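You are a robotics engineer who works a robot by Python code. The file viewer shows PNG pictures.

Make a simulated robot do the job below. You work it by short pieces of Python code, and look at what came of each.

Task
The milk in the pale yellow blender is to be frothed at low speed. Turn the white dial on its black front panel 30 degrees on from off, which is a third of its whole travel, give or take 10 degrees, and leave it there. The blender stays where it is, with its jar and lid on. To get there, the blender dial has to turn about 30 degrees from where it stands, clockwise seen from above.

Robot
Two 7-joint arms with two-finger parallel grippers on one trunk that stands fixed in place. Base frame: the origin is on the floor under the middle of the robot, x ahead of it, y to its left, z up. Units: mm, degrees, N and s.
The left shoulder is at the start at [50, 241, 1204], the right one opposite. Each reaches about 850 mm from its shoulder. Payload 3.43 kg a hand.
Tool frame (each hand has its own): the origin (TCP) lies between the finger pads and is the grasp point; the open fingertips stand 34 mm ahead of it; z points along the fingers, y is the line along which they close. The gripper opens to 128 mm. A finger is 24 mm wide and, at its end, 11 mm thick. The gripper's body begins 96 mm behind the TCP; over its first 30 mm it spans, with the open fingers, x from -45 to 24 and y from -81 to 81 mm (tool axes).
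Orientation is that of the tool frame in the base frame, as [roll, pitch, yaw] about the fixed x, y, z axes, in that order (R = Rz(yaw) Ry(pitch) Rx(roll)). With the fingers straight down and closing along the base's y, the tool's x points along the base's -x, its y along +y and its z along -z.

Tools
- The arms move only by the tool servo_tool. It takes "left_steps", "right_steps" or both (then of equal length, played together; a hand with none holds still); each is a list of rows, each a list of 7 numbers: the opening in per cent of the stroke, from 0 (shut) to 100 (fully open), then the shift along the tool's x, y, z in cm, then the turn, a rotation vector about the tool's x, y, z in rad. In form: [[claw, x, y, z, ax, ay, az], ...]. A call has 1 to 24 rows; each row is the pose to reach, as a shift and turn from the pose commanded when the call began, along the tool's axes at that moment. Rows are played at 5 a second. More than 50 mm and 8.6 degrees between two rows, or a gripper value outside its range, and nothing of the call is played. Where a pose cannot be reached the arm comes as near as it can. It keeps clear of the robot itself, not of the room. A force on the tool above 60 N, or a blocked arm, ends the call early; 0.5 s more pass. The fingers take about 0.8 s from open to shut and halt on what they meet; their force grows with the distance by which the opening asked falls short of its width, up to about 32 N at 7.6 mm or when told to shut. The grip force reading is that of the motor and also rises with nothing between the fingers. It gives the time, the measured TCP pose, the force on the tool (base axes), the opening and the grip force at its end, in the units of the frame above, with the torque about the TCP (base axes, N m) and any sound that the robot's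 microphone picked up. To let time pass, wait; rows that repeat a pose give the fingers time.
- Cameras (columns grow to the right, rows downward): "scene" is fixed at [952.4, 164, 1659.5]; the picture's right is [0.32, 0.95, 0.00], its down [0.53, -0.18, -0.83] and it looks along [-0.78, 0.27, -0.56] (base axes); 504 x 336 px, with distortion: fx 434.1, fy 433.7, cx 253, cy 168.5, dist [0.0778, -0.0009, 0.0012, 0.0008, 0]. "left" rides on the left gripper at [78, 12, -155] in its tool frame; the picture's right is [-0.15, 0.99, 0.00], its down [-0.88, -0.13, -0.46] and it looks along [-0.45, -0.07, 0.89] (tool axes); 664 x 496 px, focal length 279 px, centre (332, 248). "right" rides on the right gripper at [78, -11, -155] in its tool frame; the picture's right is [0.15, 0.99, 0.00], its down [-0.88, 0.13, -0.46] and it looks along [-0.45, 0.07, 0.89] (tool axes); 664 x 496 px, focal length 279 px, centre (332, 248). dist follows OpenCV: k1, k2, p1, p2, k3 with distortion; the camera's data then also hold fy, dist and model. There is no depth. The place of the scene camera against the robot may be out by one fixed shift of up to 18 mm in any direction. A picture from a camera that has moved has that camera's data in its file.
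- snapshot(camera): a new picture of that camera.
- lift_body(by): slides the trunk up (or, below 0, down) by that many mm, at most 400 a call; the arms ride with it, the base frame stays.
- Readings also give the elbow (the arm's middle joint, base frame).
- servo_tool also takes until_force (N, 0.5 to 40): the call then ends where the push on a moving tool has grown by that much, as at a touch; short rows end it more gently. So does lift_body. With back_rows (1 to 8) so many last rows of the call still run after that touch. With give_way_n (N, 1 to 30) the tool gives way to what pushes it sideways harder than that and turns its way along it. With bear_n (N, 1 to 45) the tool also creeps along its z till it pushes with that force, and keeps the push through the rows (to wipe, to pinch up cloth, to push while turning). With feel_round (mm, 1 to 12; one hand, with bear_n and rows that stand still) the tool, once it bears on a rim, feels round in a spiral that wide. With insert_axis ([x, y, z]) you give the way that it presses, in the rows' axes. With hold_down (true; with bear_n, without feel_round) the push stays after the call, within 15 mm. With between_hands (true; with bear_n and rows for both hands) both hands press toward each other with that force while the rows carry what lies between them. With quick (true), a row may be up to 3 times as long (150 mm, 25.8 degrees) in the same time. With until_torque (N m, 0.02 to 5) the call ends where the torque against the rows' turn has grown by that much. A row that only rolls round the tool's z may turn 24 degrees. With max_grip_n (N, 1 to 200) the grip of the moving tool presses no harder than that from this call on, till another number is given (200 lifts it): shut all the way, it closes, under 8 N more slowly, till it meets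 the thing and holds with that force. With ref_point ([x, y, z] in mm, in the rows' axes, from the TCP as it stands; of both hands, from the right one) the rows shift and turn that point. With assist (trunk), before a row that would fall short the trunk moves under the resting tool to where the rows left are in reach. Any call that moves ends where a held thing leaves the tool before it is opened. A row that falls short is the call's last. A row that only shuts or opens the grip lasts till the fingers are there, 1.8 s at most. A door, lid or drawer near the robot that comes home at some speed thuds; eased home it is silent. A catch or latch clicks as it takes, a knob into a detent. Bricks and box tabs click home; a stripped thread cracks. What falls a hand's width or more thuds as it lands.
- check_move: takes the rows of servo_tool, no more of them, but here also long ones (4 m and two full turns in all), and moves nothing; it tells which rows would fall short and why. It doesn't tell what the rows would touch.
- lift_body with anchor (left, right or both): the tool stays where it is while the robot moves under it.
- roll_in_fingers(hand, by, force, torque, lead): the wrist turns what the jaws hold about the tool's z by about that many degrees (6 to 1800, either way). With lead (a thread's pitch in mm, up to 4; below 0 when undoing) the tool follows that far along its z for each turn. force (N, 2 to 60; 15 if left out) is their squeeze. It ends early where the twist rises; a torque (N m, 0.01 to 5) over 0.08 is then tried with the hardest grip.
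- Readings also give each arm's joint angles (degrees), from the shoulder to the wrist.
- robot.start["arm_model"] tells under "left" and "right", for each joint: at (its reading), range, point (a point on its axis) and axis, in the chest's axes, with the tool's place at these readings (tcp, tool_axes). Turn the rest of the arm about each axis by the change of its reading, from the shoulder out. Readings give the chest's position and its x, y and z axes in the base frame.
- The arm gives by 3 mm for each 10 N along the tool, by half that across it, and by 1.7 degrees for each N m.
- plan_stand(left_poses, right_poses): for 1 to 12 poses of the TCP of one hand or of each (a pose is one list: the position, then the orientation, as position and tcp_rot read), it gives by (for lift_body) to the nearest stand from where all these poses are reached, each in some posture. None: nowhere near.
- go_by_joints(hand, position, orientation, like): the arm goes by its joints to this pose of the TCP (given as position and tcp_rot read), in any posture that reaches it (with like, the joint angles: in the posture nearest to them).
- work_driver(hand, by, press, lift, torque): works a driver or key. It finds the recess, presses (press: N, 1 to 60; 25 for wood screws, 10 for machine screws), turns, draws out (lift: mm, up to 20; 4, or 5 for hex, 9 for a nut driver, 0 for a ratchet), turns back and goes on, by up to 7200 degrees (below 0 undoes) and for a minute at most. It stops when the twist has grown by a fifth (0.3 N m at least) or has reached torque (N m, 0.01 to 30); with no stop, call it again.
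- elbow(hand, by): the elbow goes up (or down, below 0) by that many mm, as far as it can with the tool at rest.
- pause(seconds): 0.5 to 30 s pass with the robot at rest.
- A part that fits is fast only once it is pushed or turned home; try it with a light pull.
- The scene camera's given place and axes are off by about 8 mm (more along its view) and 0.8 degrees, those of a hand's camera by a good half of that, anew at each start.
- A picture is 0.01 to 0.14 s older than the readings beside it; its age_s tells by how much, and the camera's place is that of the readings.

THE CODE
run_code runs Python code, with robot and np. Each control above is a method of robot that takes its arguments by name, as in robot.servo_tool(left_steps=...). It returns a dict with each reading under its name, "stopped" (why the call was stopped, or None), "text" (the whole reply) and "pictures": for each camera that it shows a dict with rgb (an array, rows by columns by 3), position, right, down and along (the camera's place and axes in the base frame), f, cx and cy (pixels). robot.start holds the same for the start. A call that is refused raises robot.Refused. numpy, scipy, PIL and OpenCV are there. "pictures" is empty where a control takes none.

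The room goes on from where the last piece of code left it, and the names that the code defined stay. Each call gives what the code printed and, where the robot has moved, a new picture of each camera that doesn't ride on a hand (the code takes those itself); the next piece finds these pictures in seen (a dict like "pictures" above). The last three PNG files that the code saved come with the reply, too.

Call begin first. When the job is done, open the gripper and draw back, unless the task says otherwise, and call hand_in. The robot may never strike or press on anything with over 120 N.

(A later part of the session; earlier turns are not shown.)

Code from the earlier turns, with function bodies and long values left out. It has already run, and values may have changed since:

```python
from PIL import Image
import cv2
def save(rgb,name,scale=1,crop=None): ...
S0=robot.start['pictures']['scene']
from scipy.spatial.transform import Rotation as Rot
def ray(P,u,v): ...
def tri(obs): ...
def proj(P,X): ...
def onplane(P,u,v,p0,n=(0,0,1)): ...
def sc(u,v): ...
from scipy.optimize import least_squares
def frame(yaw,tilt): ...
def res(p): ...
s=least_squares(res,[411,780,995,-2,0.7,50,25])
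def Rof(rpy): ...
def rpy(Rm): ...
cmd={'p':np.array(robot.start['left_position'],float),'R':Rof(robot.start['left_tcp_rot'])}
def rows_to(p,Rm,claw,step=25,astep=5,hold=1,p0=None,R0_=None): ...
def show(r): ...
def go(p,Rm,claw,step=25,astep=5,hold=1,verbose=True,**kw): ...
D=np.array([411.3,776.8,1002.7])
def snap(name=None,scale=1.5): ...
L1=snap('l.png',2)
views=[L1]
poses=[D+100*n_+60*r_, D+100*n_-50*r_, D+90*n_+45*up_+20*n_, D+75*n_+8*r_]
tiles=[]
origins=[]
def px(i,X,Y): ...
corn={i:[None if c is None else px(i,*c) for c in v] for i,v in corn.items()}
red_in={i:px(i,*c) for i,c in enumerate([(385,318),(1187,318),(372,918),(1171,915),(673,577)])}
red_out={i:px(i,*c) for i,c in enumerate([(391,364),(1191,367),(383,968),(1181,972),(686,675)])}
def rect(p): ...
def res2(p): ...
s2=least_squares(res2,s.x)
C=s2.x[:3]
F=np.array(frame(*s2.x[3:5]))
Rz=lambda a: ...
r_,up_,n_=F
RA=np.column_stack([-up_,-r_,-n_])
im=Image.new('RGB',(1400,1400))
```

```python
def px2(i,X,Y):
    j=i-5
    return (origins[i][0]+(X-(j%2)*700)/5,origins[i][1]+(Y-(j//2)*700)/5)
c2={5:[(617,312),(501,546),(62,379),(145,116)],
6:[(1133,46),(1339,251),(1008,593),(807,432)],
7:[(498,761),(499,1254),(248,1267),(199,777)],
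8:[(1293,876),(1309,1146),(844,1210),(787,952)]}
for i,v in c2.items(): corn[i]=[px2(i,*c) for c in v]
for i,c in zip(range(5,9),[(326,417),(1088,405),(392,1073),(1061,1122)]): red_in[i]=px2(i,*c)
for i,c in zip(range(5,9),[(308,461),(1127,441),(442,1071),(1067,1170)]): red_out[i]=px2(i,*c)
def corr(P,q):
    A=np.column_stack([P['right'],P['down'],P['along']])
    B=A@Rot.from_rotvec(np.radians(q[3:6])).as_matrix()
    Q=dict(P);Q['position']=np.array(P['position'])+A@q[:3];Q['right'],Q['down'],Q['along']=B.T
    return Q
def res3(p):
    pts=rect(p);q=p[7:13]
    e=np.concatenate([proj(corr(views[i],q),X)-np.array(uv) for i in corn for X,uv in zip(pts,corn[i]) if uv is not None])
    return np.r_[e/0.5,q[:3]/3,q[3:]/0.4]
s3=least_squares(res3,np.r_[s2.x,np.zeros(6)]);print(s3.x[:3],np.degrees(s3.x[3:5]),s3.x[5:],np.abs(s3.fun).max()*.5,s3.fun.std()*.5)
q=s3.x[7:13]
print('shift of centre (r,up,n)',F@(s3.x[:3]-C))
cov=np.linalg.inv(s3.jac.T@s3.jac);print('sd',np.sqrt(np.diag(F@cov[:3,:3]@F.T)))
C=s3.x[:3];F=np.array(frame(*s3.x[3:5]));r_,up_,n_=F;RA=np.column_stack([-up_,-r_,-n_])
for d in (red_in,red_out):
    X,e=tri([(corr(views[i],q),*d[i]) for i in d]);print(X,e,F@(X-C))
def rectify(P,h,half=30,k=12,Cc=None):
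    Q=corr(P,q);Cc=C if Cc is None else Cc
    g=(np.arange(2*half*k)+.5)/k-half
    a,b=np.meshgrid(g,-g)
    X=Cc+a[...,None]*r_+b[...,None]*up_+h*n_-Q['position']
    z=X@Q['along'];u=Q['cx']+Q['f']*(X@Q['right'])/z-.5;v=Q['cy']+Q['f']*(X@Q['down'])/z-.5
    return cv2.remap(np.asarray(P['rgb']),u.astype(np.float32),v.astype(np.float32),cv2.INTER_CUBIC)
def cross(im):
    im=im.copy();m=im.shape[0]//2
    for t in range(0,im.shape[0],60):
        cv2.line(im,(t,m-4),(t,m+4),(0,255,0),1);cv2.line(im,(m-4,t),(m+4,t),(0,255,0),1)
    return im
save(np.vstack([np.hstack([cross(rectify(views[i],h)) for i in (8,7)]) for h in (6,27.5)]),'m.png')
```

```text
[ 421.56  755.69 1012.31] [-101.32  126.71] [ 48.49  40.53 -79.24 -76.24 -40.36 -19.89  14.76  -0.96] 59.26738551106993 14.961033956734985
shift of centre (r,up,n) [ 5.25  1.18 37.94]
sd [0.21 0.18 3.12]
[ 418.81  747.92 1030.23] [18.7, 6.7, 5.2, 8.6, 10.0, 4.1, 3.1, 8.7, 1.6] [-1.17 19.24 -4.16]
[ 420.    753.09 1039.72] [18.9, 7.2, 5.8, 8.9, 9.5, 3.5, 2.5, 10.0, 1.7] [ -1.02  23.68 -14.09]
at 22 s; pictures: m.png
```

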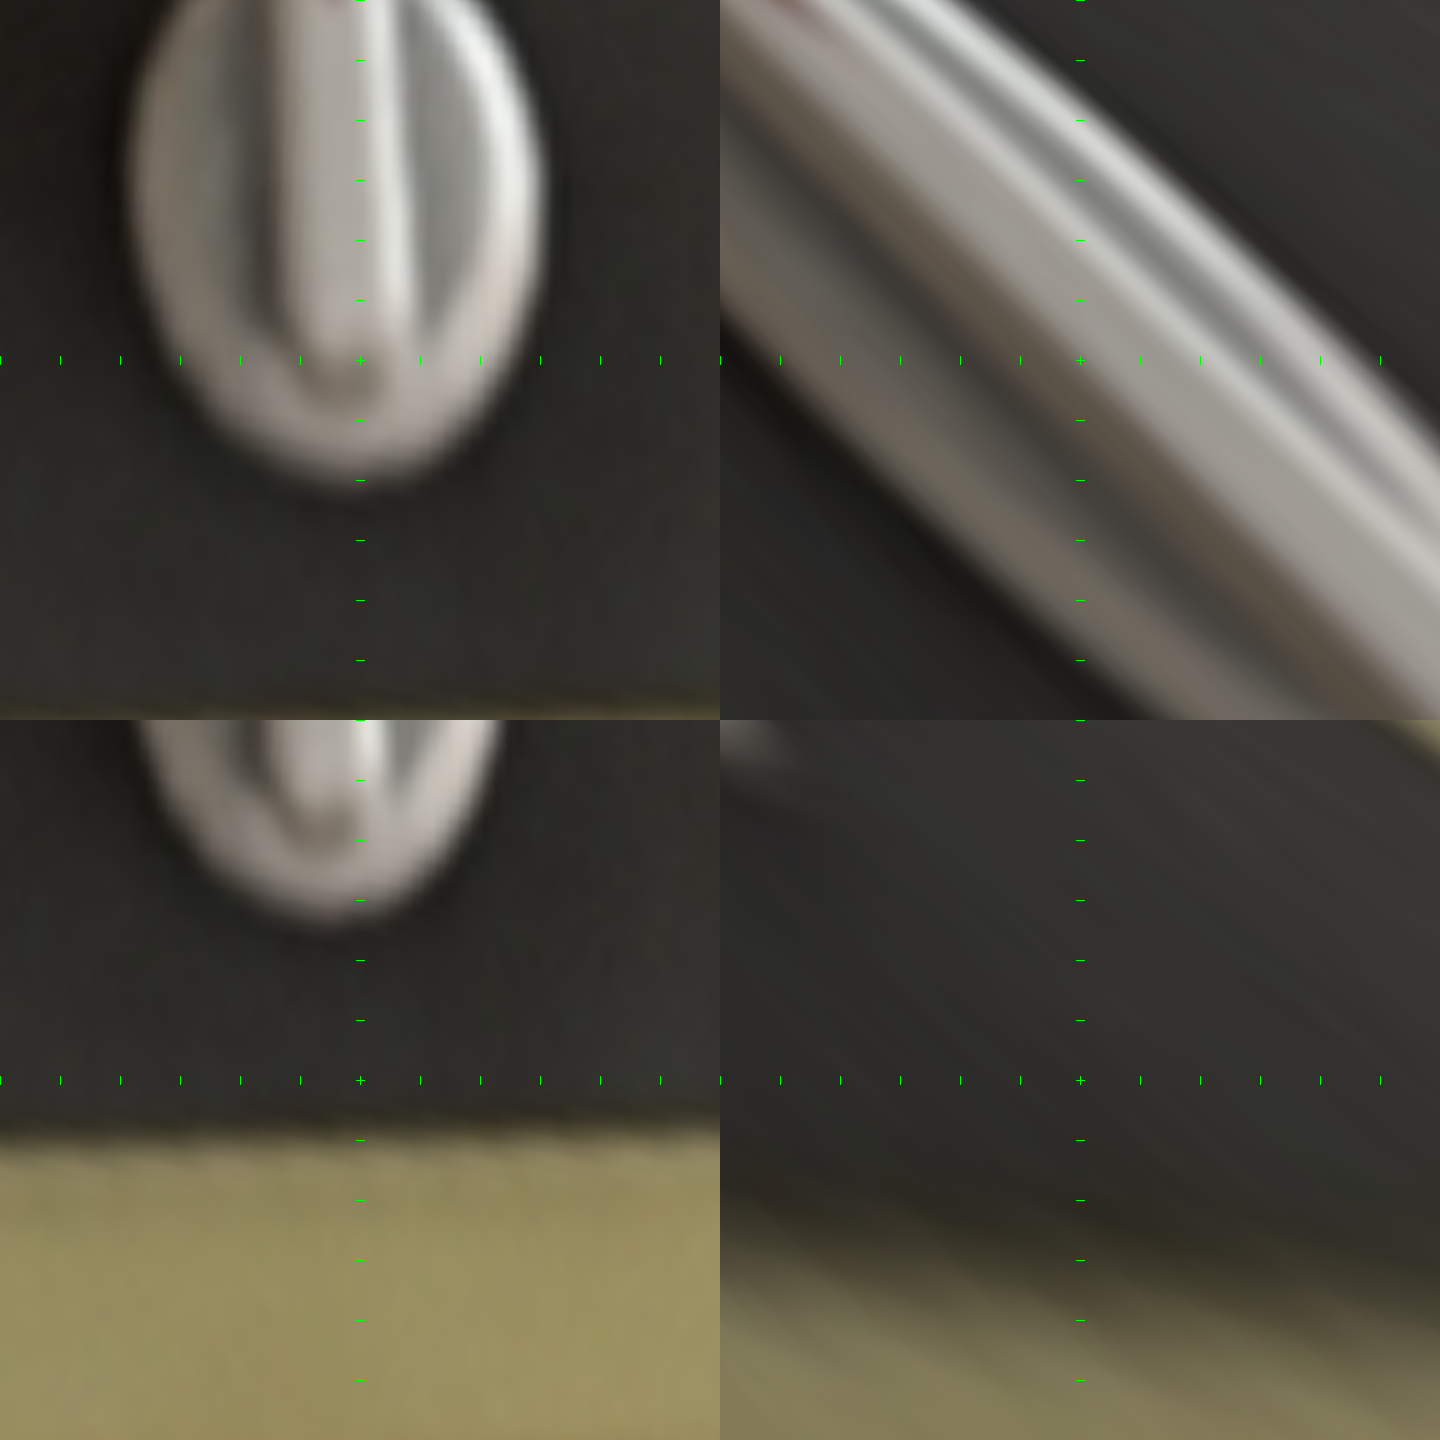

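```python
corn[7]=[px2(7,*c) for c in [(199,777),(498,761),(499,1254),(248,1267)]]
C=s2.x[:3];F=np.array(frame(*s2.x[3:5]))
s3=least_squares(res3,np.r_[s2.x,np.zeros(6)]);print(s3.x[:3],np.degrees(s3.x[3:5]),s3.x[5:],np.abs(s3.fun).max()*.5,s3.fun.std()*.5)
q=s3.x[7:13]
print('shift of centre (r,up,n)',F@(s3.x[:3]-C))
cov=np.linalg.inv(s3.jac.T@s3.jac);print('sd',np.sqrt(np.diag(F@cov[:3,:3]@F.T)))
C=s3.x[:3];F=np.array(frame(*s3.x[3:5]));r_,up_,n_=F;RA=np.column_stack([-up_,-r_,-n_])
for d in (red_in,red_out):
    X,e=tri([(corr(views[i],q),*d[i]) for i in d]);print(X,e,F@(X-C))
save(np.vstack([np.hstack([cross(rectify(views[i],h)) for i in (8,7)]) for h in (6,27.5)]),'m.png')
```

```text
[428.22 783.62 986.89] [-114.71   44.38] [49.37 27.34  3.64  3.95  0.94  0.11 -0.56 -0.01] 1.144122854011755 0.49339406434748656
shift of centre (r,up,n) [-0.19  3.43  0.04]
sd [0.17 0.17 3.11]
[ 421.12  769.01 1011.  ] [1.0, 0.5, 0.7, 0.4, 0.1, 1.1, 0.3, 0.8, 0.5] [-0.34  5.26 28.59]
[ 423.73  774.46 1018.3 ] [1.4, 0.4, 0.4, 0.7, 0.1, 1.4, 0.6, 1.0, 0.6] [-0.26 14.68 29.58]
at 22 s; pictures: m.png
```

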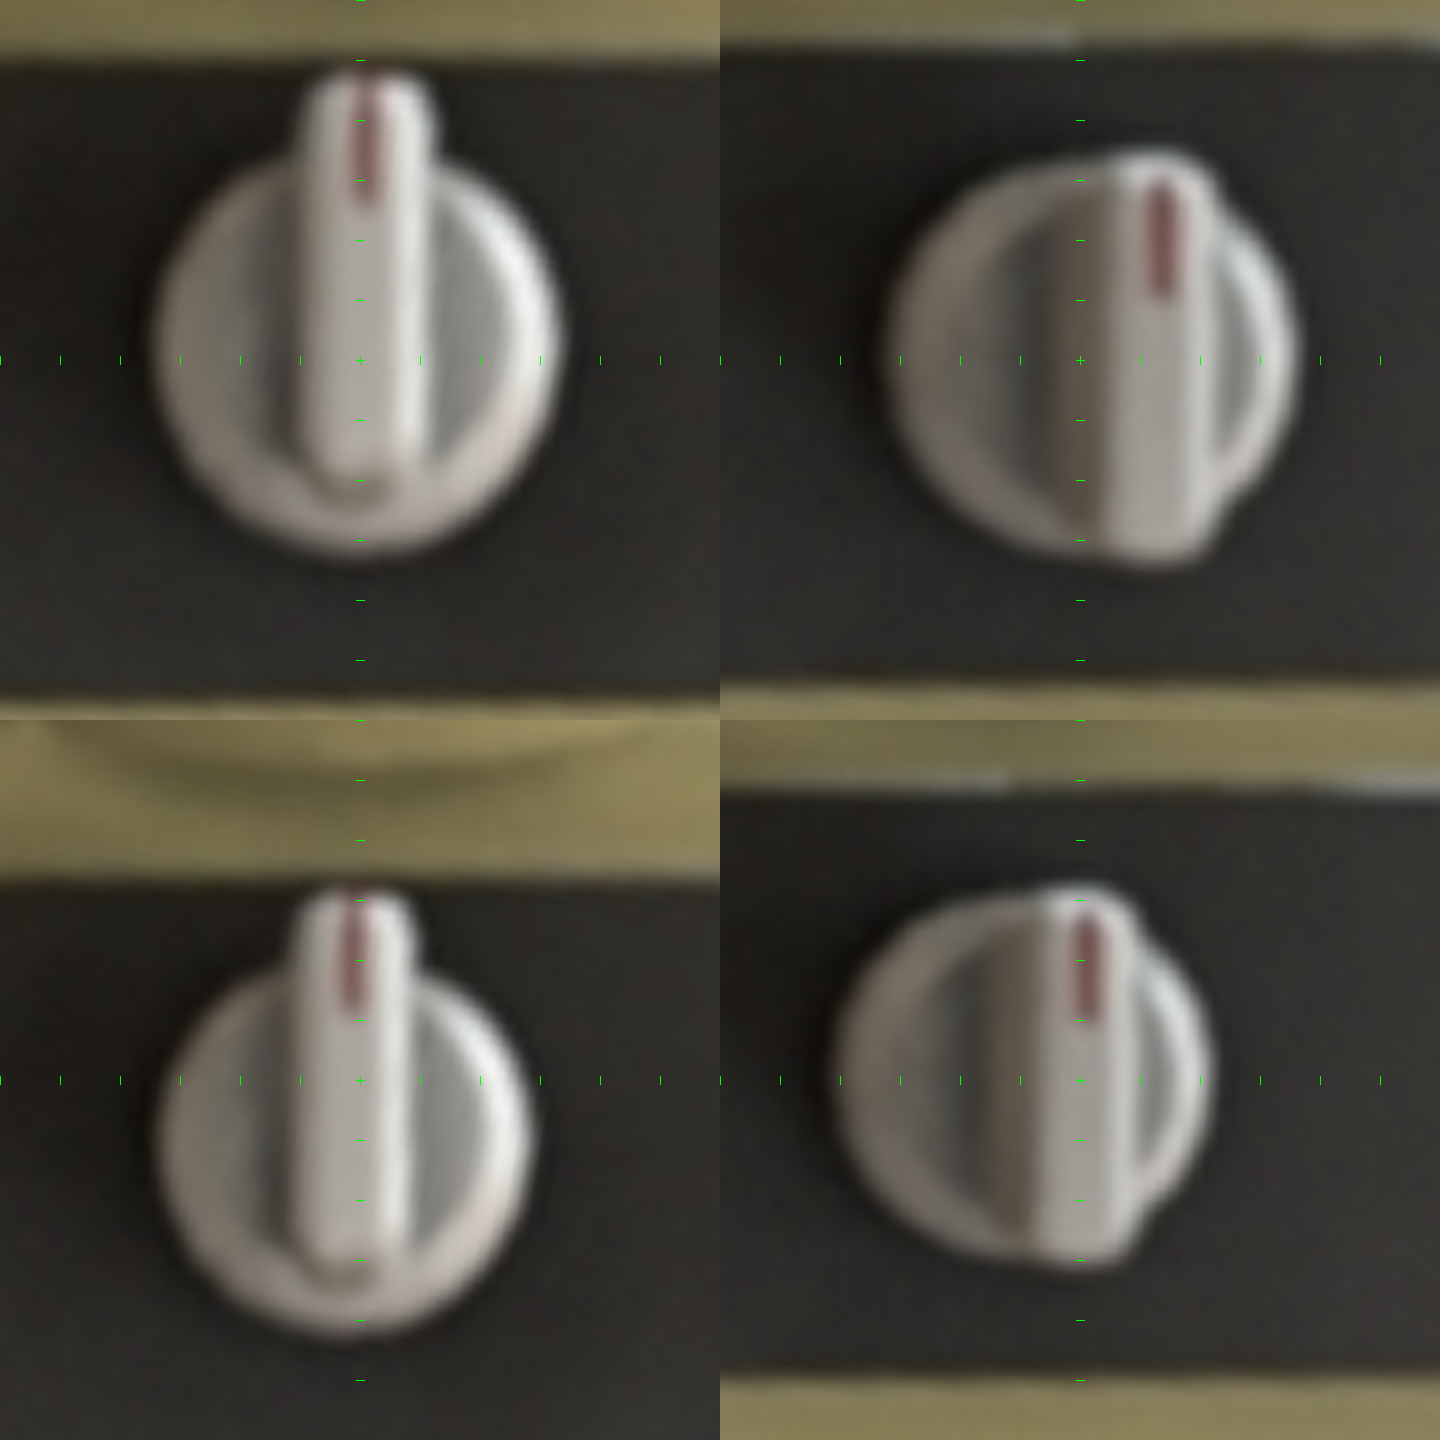

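```python
r=go(C+110*n_,RA,17,step=10,hold=4,verbose=False)
r=go(C+74*n_,RA,17,step=6,hold=2,until_force=4)
def rel(r): 
    Rm=Rof(r['left_tcp_rot']);return F@(np.array(r['left_position'])-C),np.degrees(Rot.from_matrix(RA.T@Rm).as_rotvec()),F@np.array(r['left_ft_force']),F@np.array(r['left_torque'])
print(rel(r))
P=snap();save(P['rgb'],'l.png',6,(232,150,432,330))
save(robot.snapshot(camera='scene')['pictures']['scene']['rgb'],'s.png',8,(384,180,504,300))
```

```text
time: 25.2
left_position: [406.7, 737.2, 1037.9]
left_tcp_rot: [-179.7, 44.4, -114.7]
left_ft_force: [0.8, -0.2, 0.2]
left_mean force: [0.11, 0.39, 0.0]
left_torque: [0.0, -0.02, 0.0]
left_grip_width: 21.9
left_finger_force: 0.0
left_joint angles: [93.0, 4.9, 92.0, 92.8, 115.9, 51.7, 136.9]
left_elbow: [357.5, 288.1, 1217.7]
right_position: [372.4, 25.0, 1194.8]
right_tcp_rot: [179.8, 0.0, -180.0]
right_ft_force: [1.0, 0.0, -0.9]
right_mean force: [-0.2, 0.03, -0.28]
right_torque: [0.03, 0.0, -0.01]
right_grip_width: 127.8
right_finger_force: 0.1
right_joint angles: [115.0, 6.7, -77.1, 85.4, -65.4, 106.4, -94.9]
right_elbow: [329.4, -256.3, 1337.7]
left joints allow a turn about the tool's z of: [350.0, -50.0]
trunk travel left (down, up): [-375.0, 26.0]
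chest position: [0.2, 1.7, 1203.8]
chest axes: [[1.0, 0.0, 0.0], [0.0, 1.0, 0.0], [0.0, 0.0, 1.0]]
(array([-0.15, -0.89, 72.25]), array([ 0.29, -0.02, -0.01]), array([0.81, 0.25, 0.04]), array([ 0.01, -0.01,  0.01]))
at 25 s; pictures: scene, l.png, s.png
```

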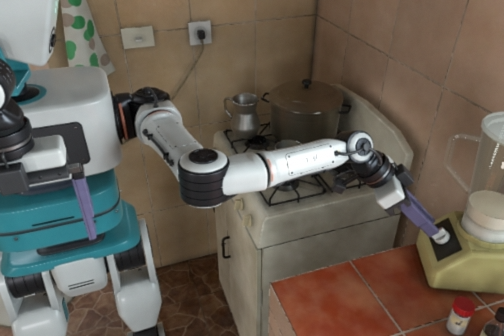

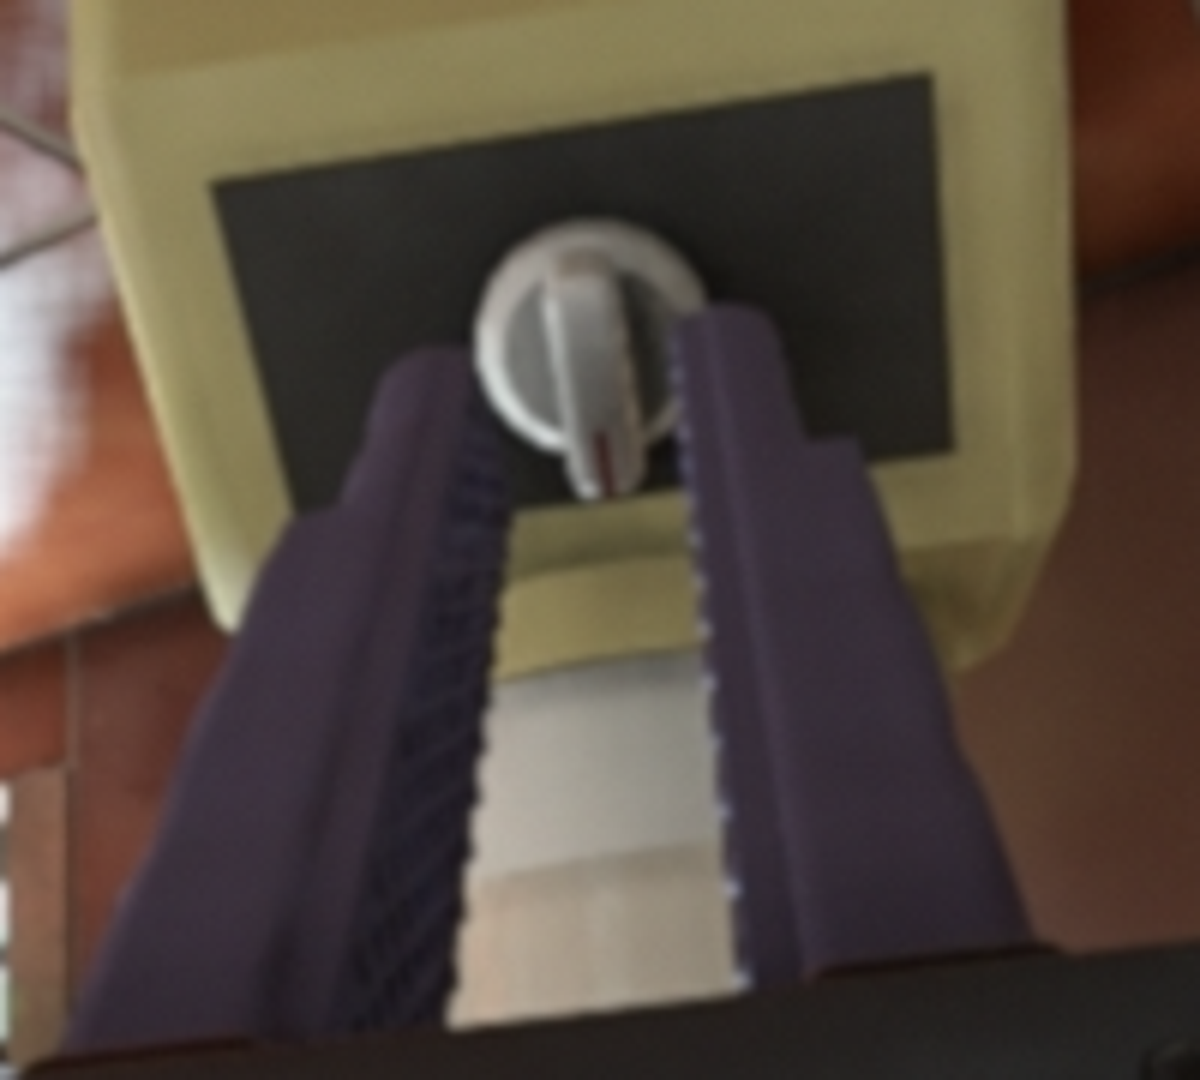

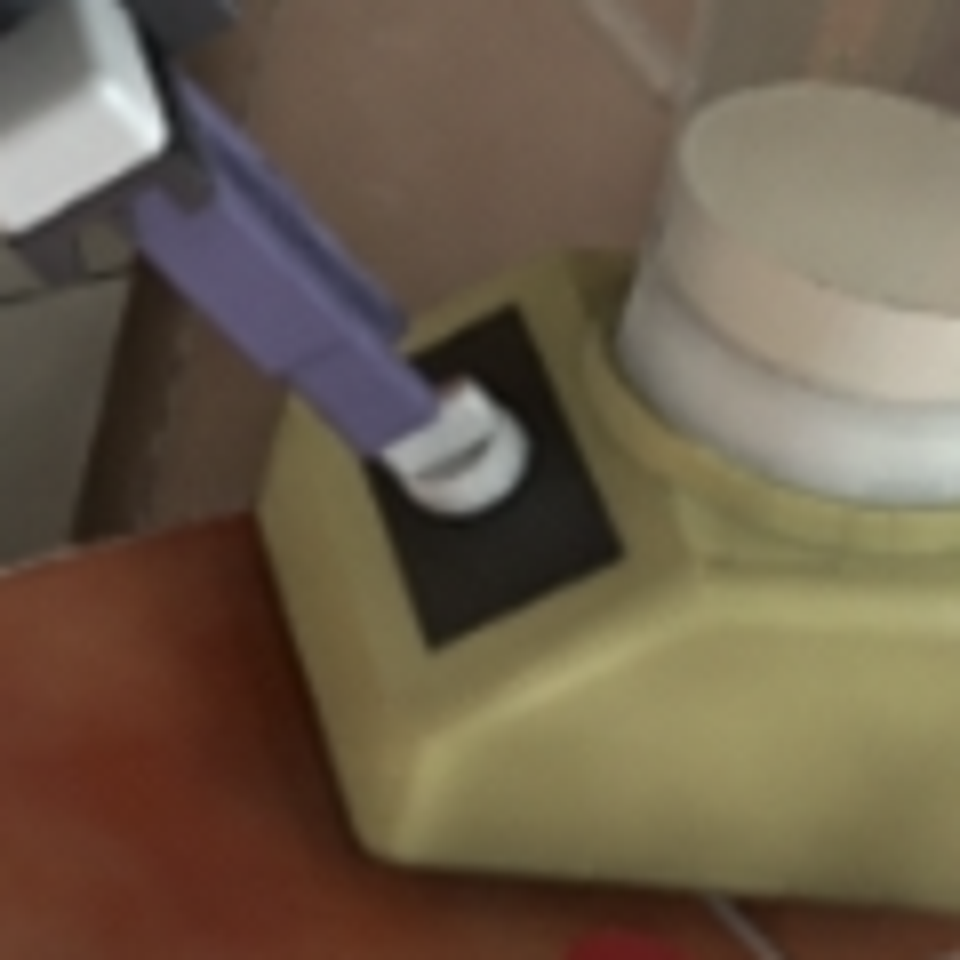

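```python
r=go(C+54*n_+0.9*up_,RA,17,step=1.5,hold=3,until_force=3,verbose=False)
print(r['stopped'],rel(r),r.get('left_mean force'))
P=snap();save(P['rgb'],'l.png',6,(232,150,432,330))
save(robot.snapshot(camera='scene')['pictures']['scene']['rgb'],'s.png',8,(384,180,504,300))
```

```text
None (array([-0.53,  0.43, 52.91]), array([ 0.19, -0.02, -0.01]), array([ 0.78, -0.25,  0.8 ]), array([-0.02, -0.02,  0.01])) [-0.21, -0.1, -0.02]
at 29 s; pictures: scene, l.png, s.png
```

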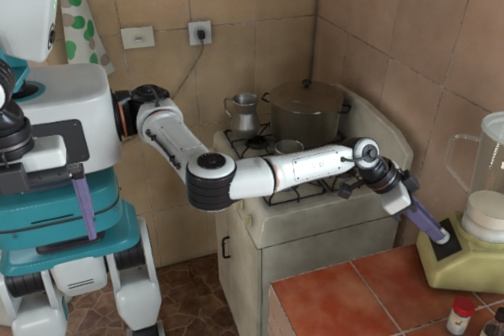

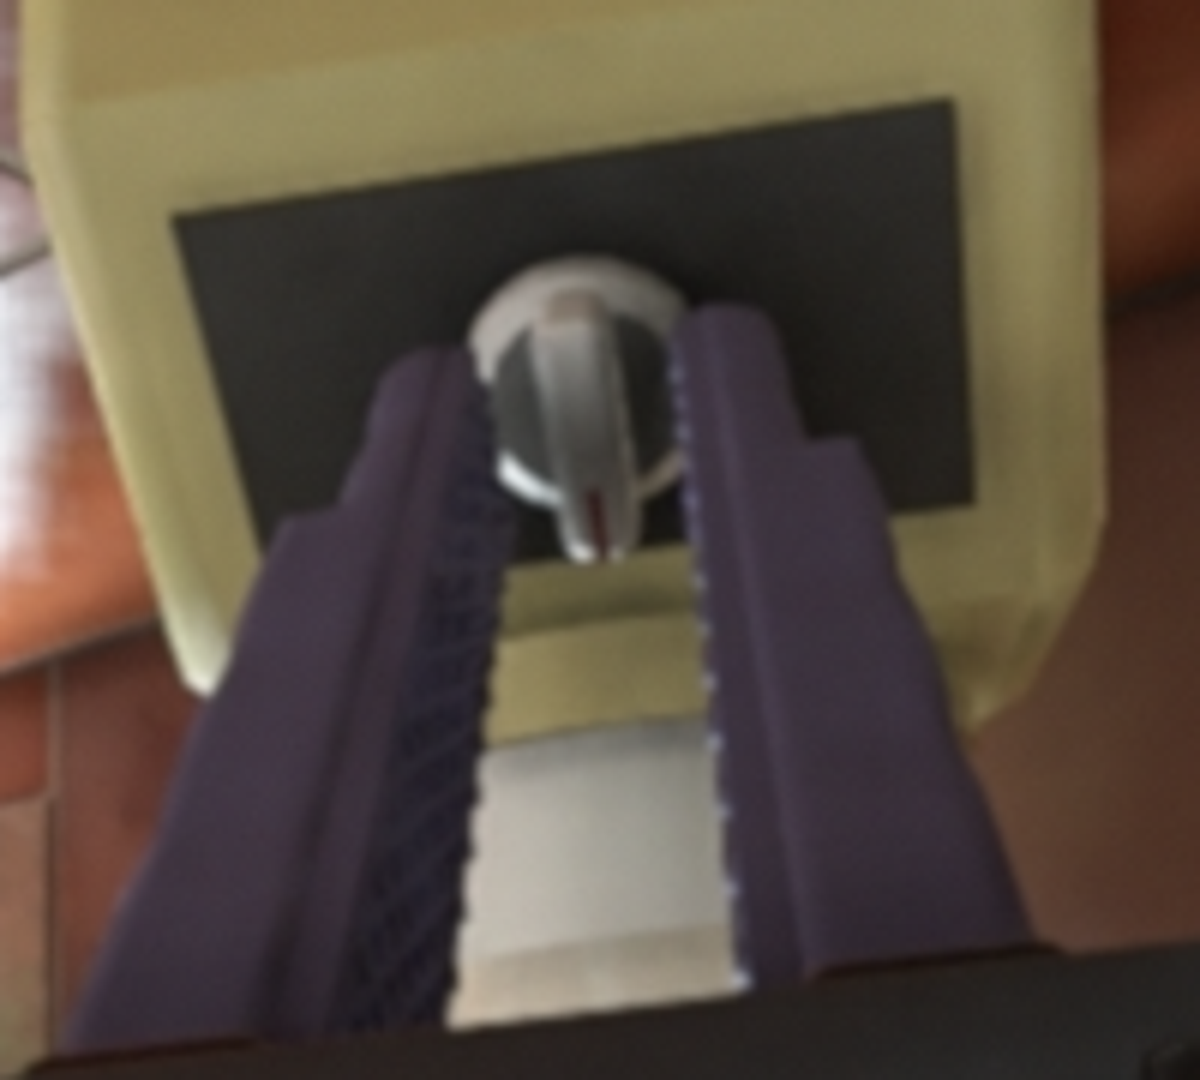

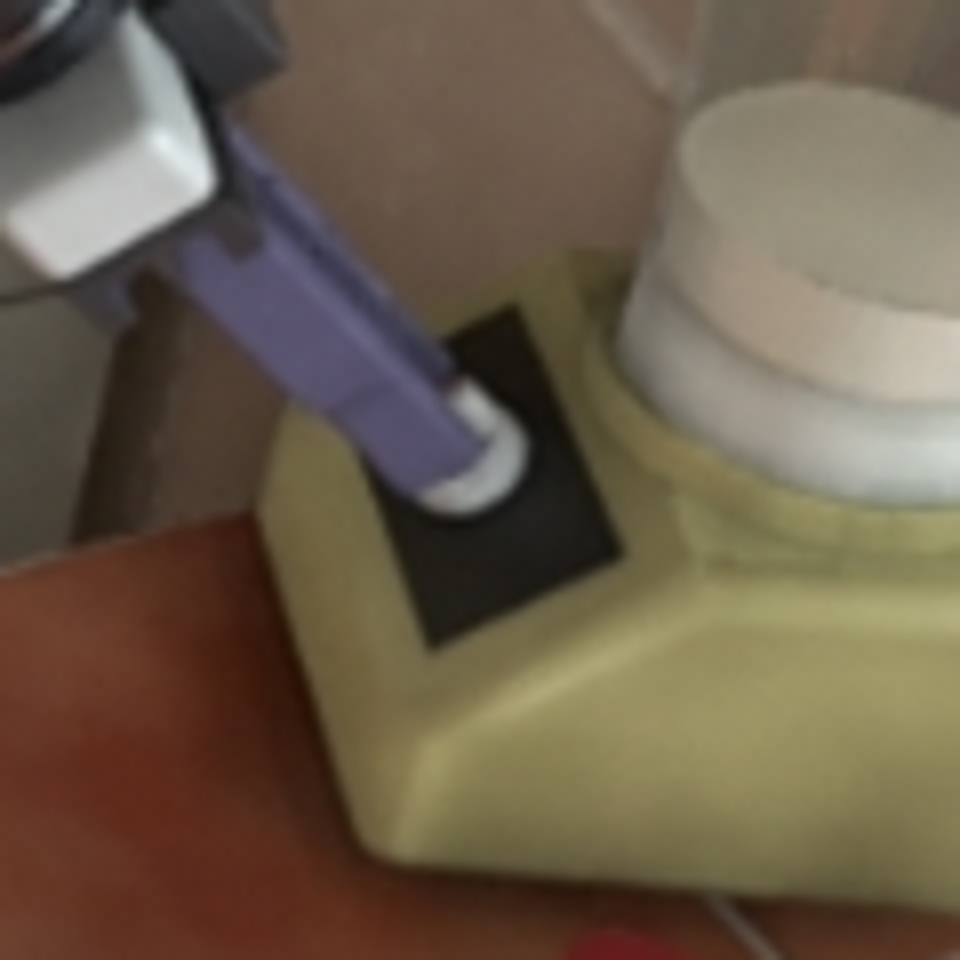

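```python
r=robot.servo_tool(left_steps=[[0,0,0,0,0,0,0]]*6,max_grip_n=20)
print(r['text']);print(rel(r))
P=snap();save(P['rgb'],'l.png',6,(232,150,432,330))
```

```text
time: 31.0
left_position: [412.9, 750.3, 1025.0]
left_tcp_rot: [-179.9, 44.5, -115.0]
left_ft_force: [0.3, 0.5, -0.1]
left_mean force: [0.34, -0.24, 0.03]
left_torque: [-0.02, 0.01, -0.02]
left_grip_width: 8.9
left_finger_force: 19.7
left_joint angles: [89.6, 7.2, 92.5, 89.0, 118.3, 51.0, 138.3]
left_elbow: [353.4, 301.5, 1204.7]
right_position: [372.5, 25.0, 1194.8]
right_tcp_rot: [179.8, 0.0, -180.0]
right_ft_force: [0.9, 0.1, -0.5]
right_mean force: [0.31, -0.01, 0.09]
right_torque: [0.02, 0.0, 0.01]
right_grip_width: 127.8
right_finger_force: 0.1
right_joint angles: [114.4, 7.0, -77.4, 86.3, -65.8, 105.8, -94.6]
right_elbow: [331.1, -256.8, 1343.5]
left joints allow a turn about the tool's z of: [350.0, -130.0]
trunk travel left (down, up): [-381.0, 20.0]
chest position: [1.0, 0.8, 1209.8]
chest axes: [[1.0, 0.0, 0.0], [0.0, 1.0, 0.0], [0.0, 0.0, 1.0]]
(array([ 0.  ,  0.45, 52.89]), array([ 0.3 , -0.12,  0.21]), array([ 0.06,  0.34, -0.48]), array([-0.02, -0.01, -0.01]))
at 31 s; pictures: scene, l.png
```

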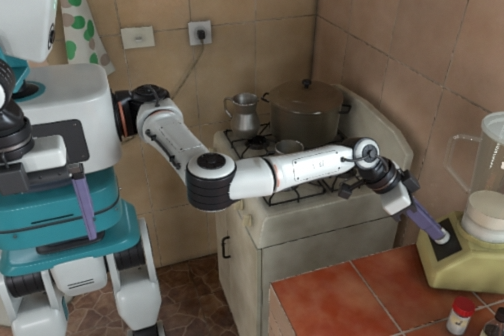

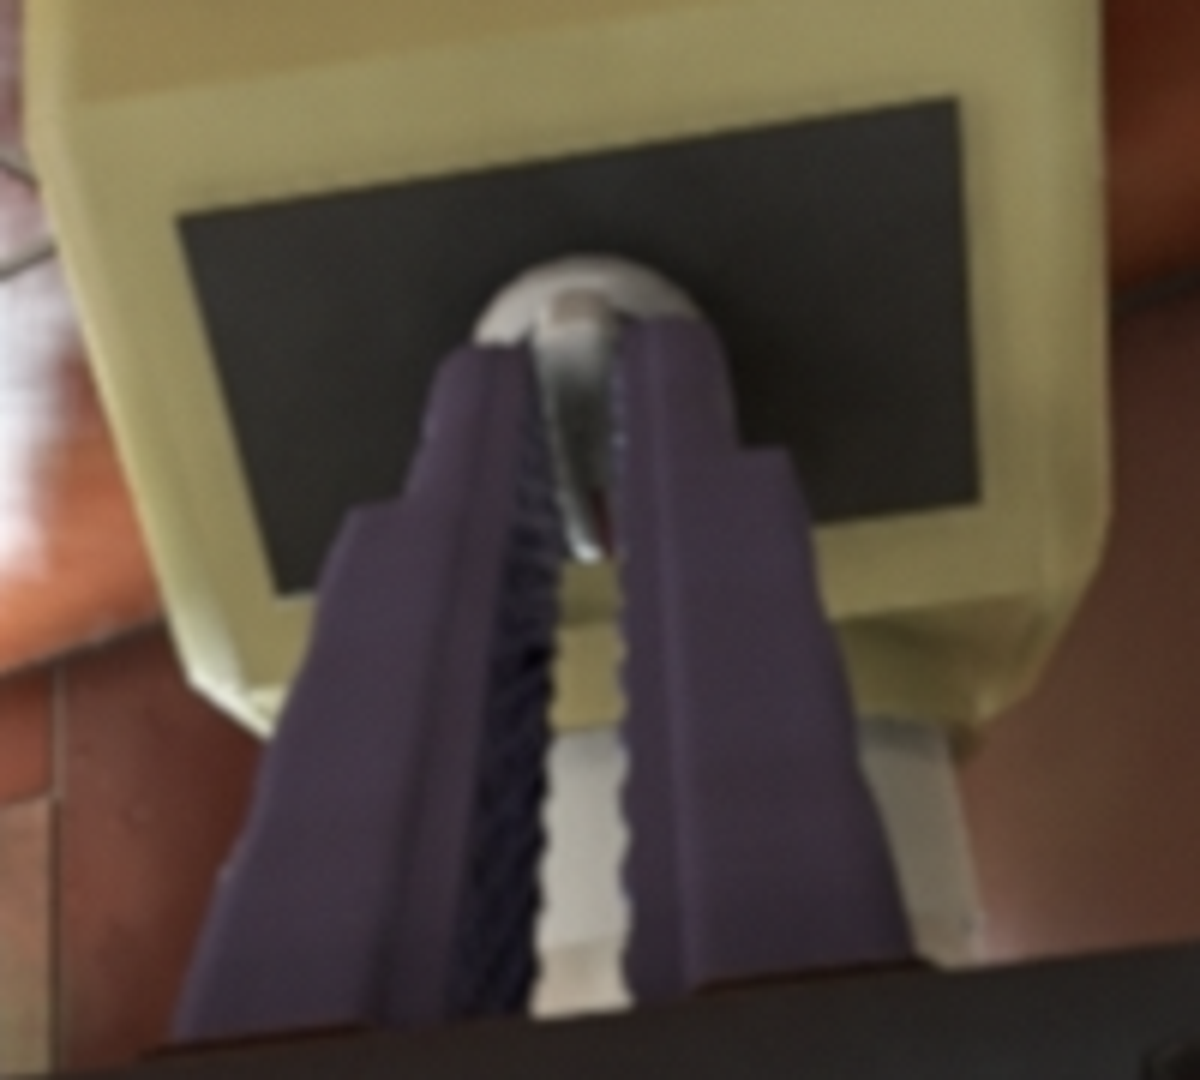

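```python
r=go(cmd['p'],RA@Rz(30),0,astep=2,hold=3,until_torque=0.5)
print(rel(r))
P=snap();save(P['rgb'],'l.png',6,(232,150,432,330))
save(robot.snapshot(camera='scene')['pictures']['scene']['rgb'],'s.png',5,(384,100,504,320))
```

```text
time: 34.7
left_position: [412.8, 750.4, 1025.1]
left_tcp_rot: [153.9, 37.2, -153.4]
left_ft_force: [-2.8, -1.1, 0.3]
left_mean force: [-2.87, -0.01, 0.26]
left_torque: [0.1, -0.04, 0.0]
left_grip_width: 8.9
left_finger_force: 19.1
left_joint angles: [84.4, 7.1, 87.7, 88.7, 120.9, 55.3, 112.5]
left_elbow: [355.9, 299.0, 1179.1]
right_position: [372.2, 25.1, 1194.9]
right_tcp_rot: [179.8, 0.0, -180.0]
right_ft_force: [0.5, 0.5, -0.4]
right_mean force: [-0.31, -0.27, 0.45]
right_torque: [-0.02, 0.02, 0.0]
right_grip_width: 127.8
right_finger_force: 0.2
right_joint angles: [114.4, 7.0, -77.4, 86.3, -65.8, 105.8, -94.6]
right_elbow: [331.1, -256.8, 1343.5]
left joints allow a turn about the tool's z of: [320.0, -160.0]
trunk travel left (down, up): [-381.0, 20.0]
chest position: [0.7, 0.9, 1209.8]
chest axes: [[1.0, 0.0, 0.0003], [0.0, 1.0, -0.0001], [-0.0003, 0.0001, 1.0]]
(array([-0.13,  0.55, 52.93]), array([-0.21,  0.11, 29.86]), array([-2.08, -1.34,  1.73]), array([ 0.11,  0.  , -0.  ]))
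at 37 s; pictures: scene, l.png, s.png
```

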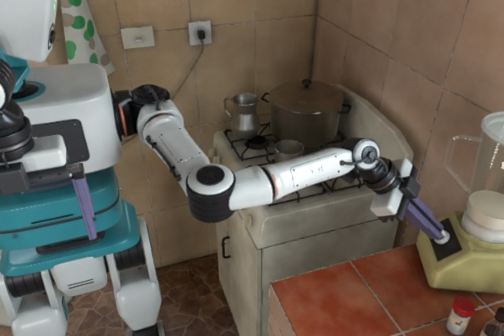

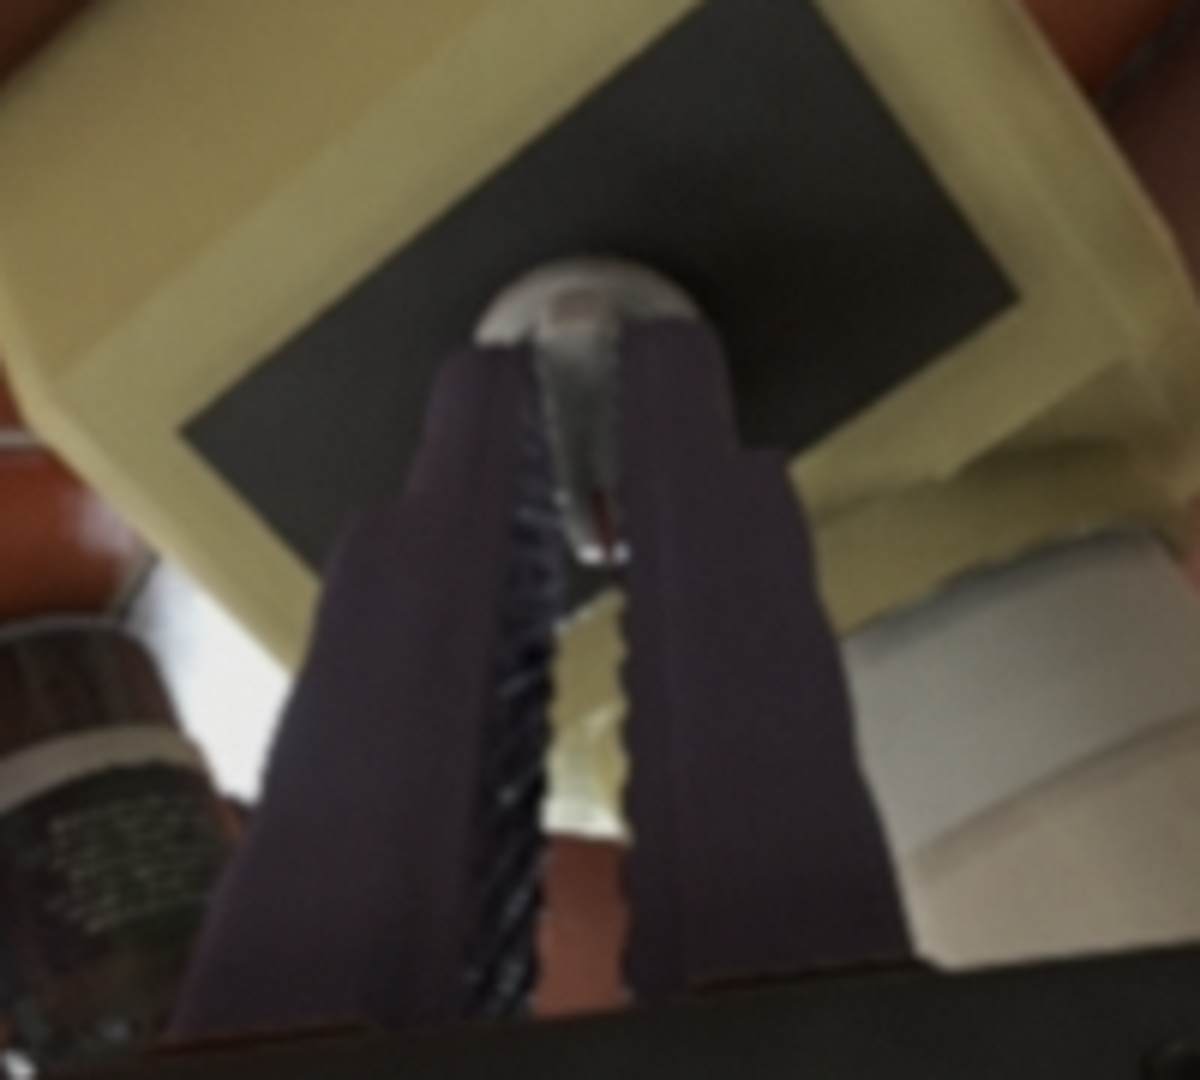

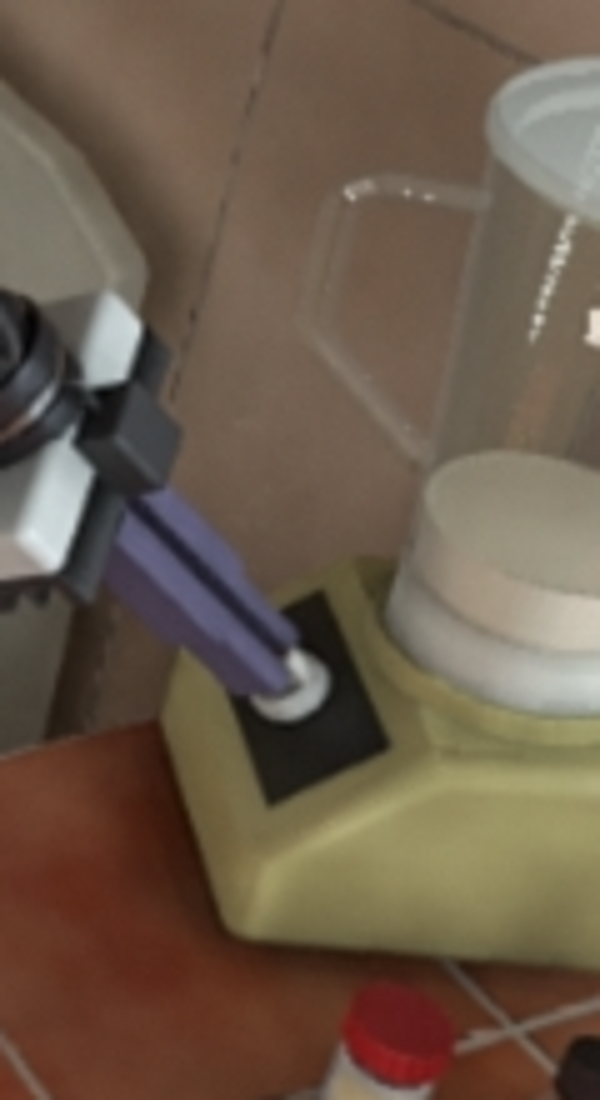

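```python
r=robot.servo_tool(left_steps=[[20,0,0,0,0,0,0]]*5);print(r['stopped'],r['left_grip_width'],rel(r))
if r['left_grip_width']>20:
    r=go(C+120*n_,RA@Rz(30),20,step=6,hold=1,verbose=False);print(r['stopped'],rel(r))
    r=go(C+120*n_,RA@Rz(30),80,hold=4,verbose=False)
    Pa=snap()
    r=go(C+120*n_,RA,80,astep=5,hold=2)
    Pb=snap()
    def line(im,ang):
        im=im.copy();m=im.shape[0]//2
        for a,c in ((0,(0,128,255)),(ang-10,(255,255,0)),(ang,(0,255,0)),(ang+10,(255,255,0))):
            d=np.array([np.sin(np.radians(a)),-np.cos(np.radians(a))])
            cv2.line(im,tuple((m+d*215).astype(int).tolist()),tuple((m+d*340).astype(int).tolist()),c,1)
            cv2.line(im,tuple((m-d*260).astype(int).tolist()),tuple((m-d*340).astype(int).tolist()),c,1)
        return im
    save(np.hstack([line(rectify(P,29),30) for P in (Pa,Pb)]),'m.png')
    save(Pb['rgb'],'l.png',2)
    for P in (views[8],Pa,Pb):
        im=rectify(P,29).astype(float);red=im[...,0]-(im[...,1]+im[...,2])/2
        yy,xx=np.mgrid[:720,:720];a=(xx-359.5)/12;b=(359.5-yy)/12
        m=(red>22)&(np.hypot(a,b)<17)
        n_l,lab,st,_=cv2.connectedComponentsWithStats(m.astype(np.uint8));m=lab==(1+np.argmax(st[1:,4]))
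        pts=np.c_[a[m],b[m]];c=pts.mean(0);w,V=np.linalg.eigh(np.cov(pts.T));d=V[:,1]*np.sign(V[:,1]@c)
        print('red mark centre',c,'bearing',np.degrees(np.arctan2(*c)).round(1),'axis',np.degrees(np.arctan2(*d)).round(1))
```

```text
None 25.7 (array([ 0.95,  0.05, 52.02]), array([-0.21,  0.11, 29.86]), array([-0.49, -0.69, -0.86]), array([-0.  ,  0.01,  0.04]))
None (array([  0.89,  -0.93, 118.88]), array([-0.31,  0.08, 29.86]), array([-0.21,  0.39, -0.25]), array([ 0.  ,  0.  , -0.02]))
time: 49.0
left_position: [394.3, 707.3, 1071.5]
left_tcp_rot: [-179.8, 44.3, -114.6]
left_ft_force: [0.7, 0.5, -0.2]
left_mean force: [-0.35, -0.29, 0.12]
left_torque: [-0.02, 0.02, 0.05]
left_grip_width: 103.1
left_finger_force: 0.2
left_joint angles: [94.2, -0.3, 88.0, 100.7, 114.7, 56.3, 136.1]
left_elbow: [355.5, 259.1, 1232.6]
right_position: [372.4, 25.0, 1194.8]
right_tcp_rot: [179.8, 0.0, -180.0]
right_ft_force: [1.9, 0.0, 1.3]
right_mean force: [0.15, -0.37, 0.17]
right_torque: [0.01, -0.03, 0.02]
right_grip_width: 127.8
right_finger_force: 0.0
right_joint angles: [114.4, 7.0, -77.4, 86.3, -65.8, 105.8, -94.6]
right_elbow: [331.1, -256.8, 1343.5]
left joints allow a turn about the tool's z of: [350.0, -50.0]
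trunk travel left (down, up): [-381.0, 20.0]
chest position: [1.0, 0.7, 1209.8]
chest axes: [[1.0, 0.0, 0.0], [0.0, 1.0, 0.0001], [0.0, -0.0001, 1.0]]
red mark centre [-0.65  9.56] bearing -3.9 axis 0.8
red mark centre [4.2  6.94] bearing 31.2 axis 30.9
red mark centre [4.44 8.46] bearing 27.7 axis 29.7
at 50 s; pictures: scene, m.png, l.png
```

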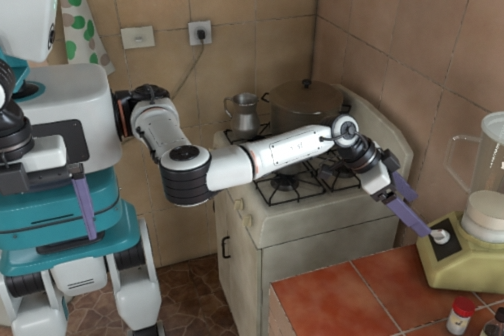

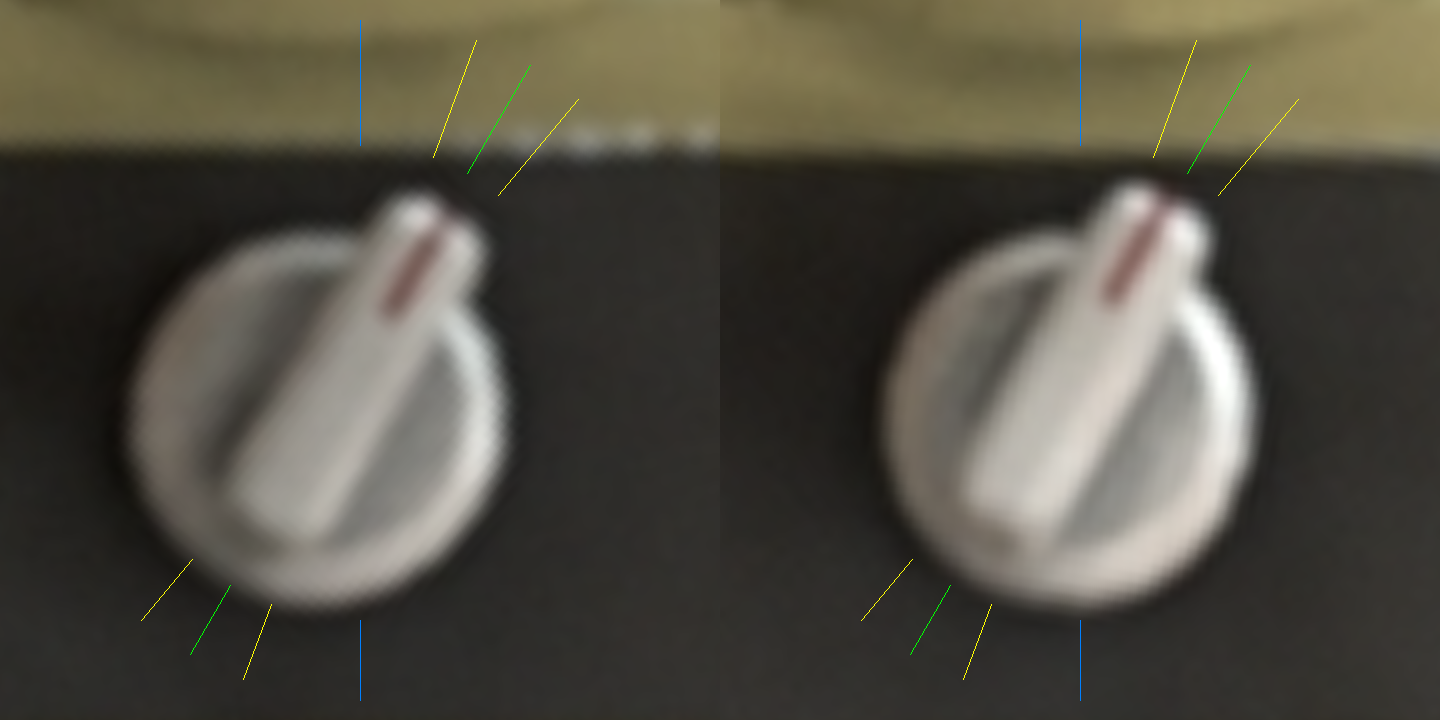

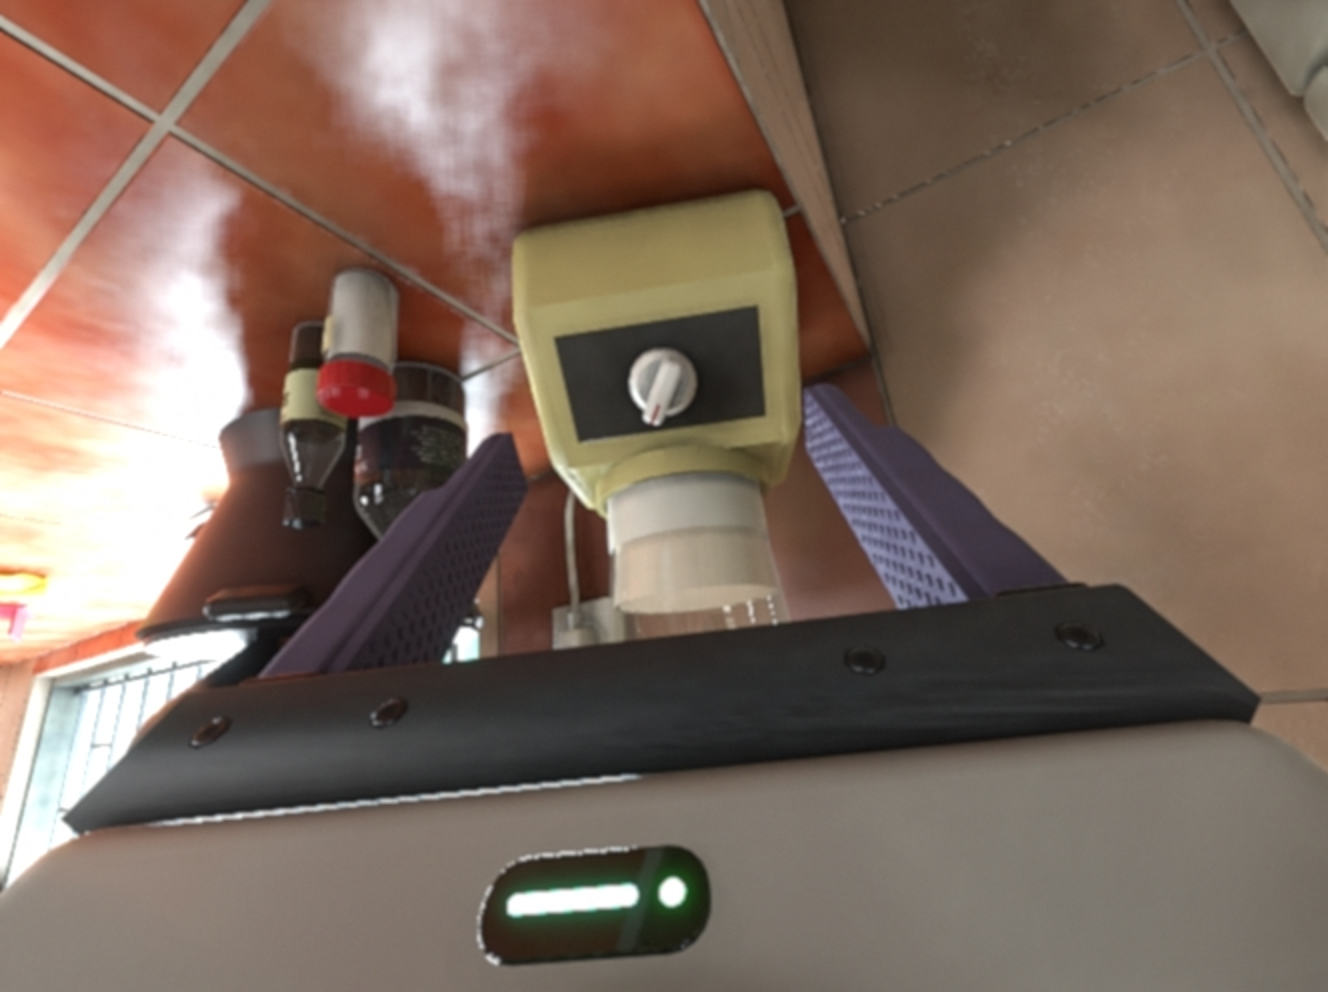

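```python
r=go(C+200*n_+np.array([0,0,20]),RA,100,step=15,hold=2,verbose=False);print(r['stopped'],r['left_position'],r['left_grip_width'])
print(robot.pause(seconds=3)['text'])
Pc=snap();save(line(rectify(Pc,29),30),'m.png')
S1=robot.snapshot(camera='scene')['pictures']['scene']
save(np.hstack([S0['rgb'][95:336,384:],S1['rgb'][95:336,384:]]),'s.png',5)
```

```text
None [369.9, 658.1, 1149.1] 127.8
time: 57.1
left_position: [369.9, 658.2, 1149.0]
left_tcp_rot: [-179.8, 44.4, -114.6]
left_ft_force: [0.0, 0.0, -0.2]
left_mean force: [0.12, 0.01, 0.08]
left_torque: [0.03, -0.03, -0.01]
left_grip_width: 127.8
left_finger_force: 0.1
left_joint angles: [101.6, -8.6, 79.6, 110.4, 104.2, 63.0, 136.2]
left_elbow: [350.9, 213.7, 1274.9]
right_position: [372.4, 25.0, 1194.8]
right_tcp_rot: [179.8, 0.0, -180.0]
right_ft_force: [-0.4, -0.9, -0.2]
right_mean force: [0.09, 0.05, -0.04]
right_torque: [0.02, -0.04, 0.03]
right_grip_width: 127.8
right_finger_force: 0.2
right_joint angles: [114.4, 7.0, -77.4, 86.3, -65.8, 105.8, -94.6]
right_elbow: [331.1, -256.8, 1343.5]
trunk travel left (down, up): [-381.0, 20.0]
chest position: [1.0, 0.8, 1209.8]
chest axes: [[1.0, 0.0, 0.0], [0.0, 1.0, 0.0], [0.0, 0.0, 1.0]]
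at 59 s; pictures: scene, m.png, s.png
```

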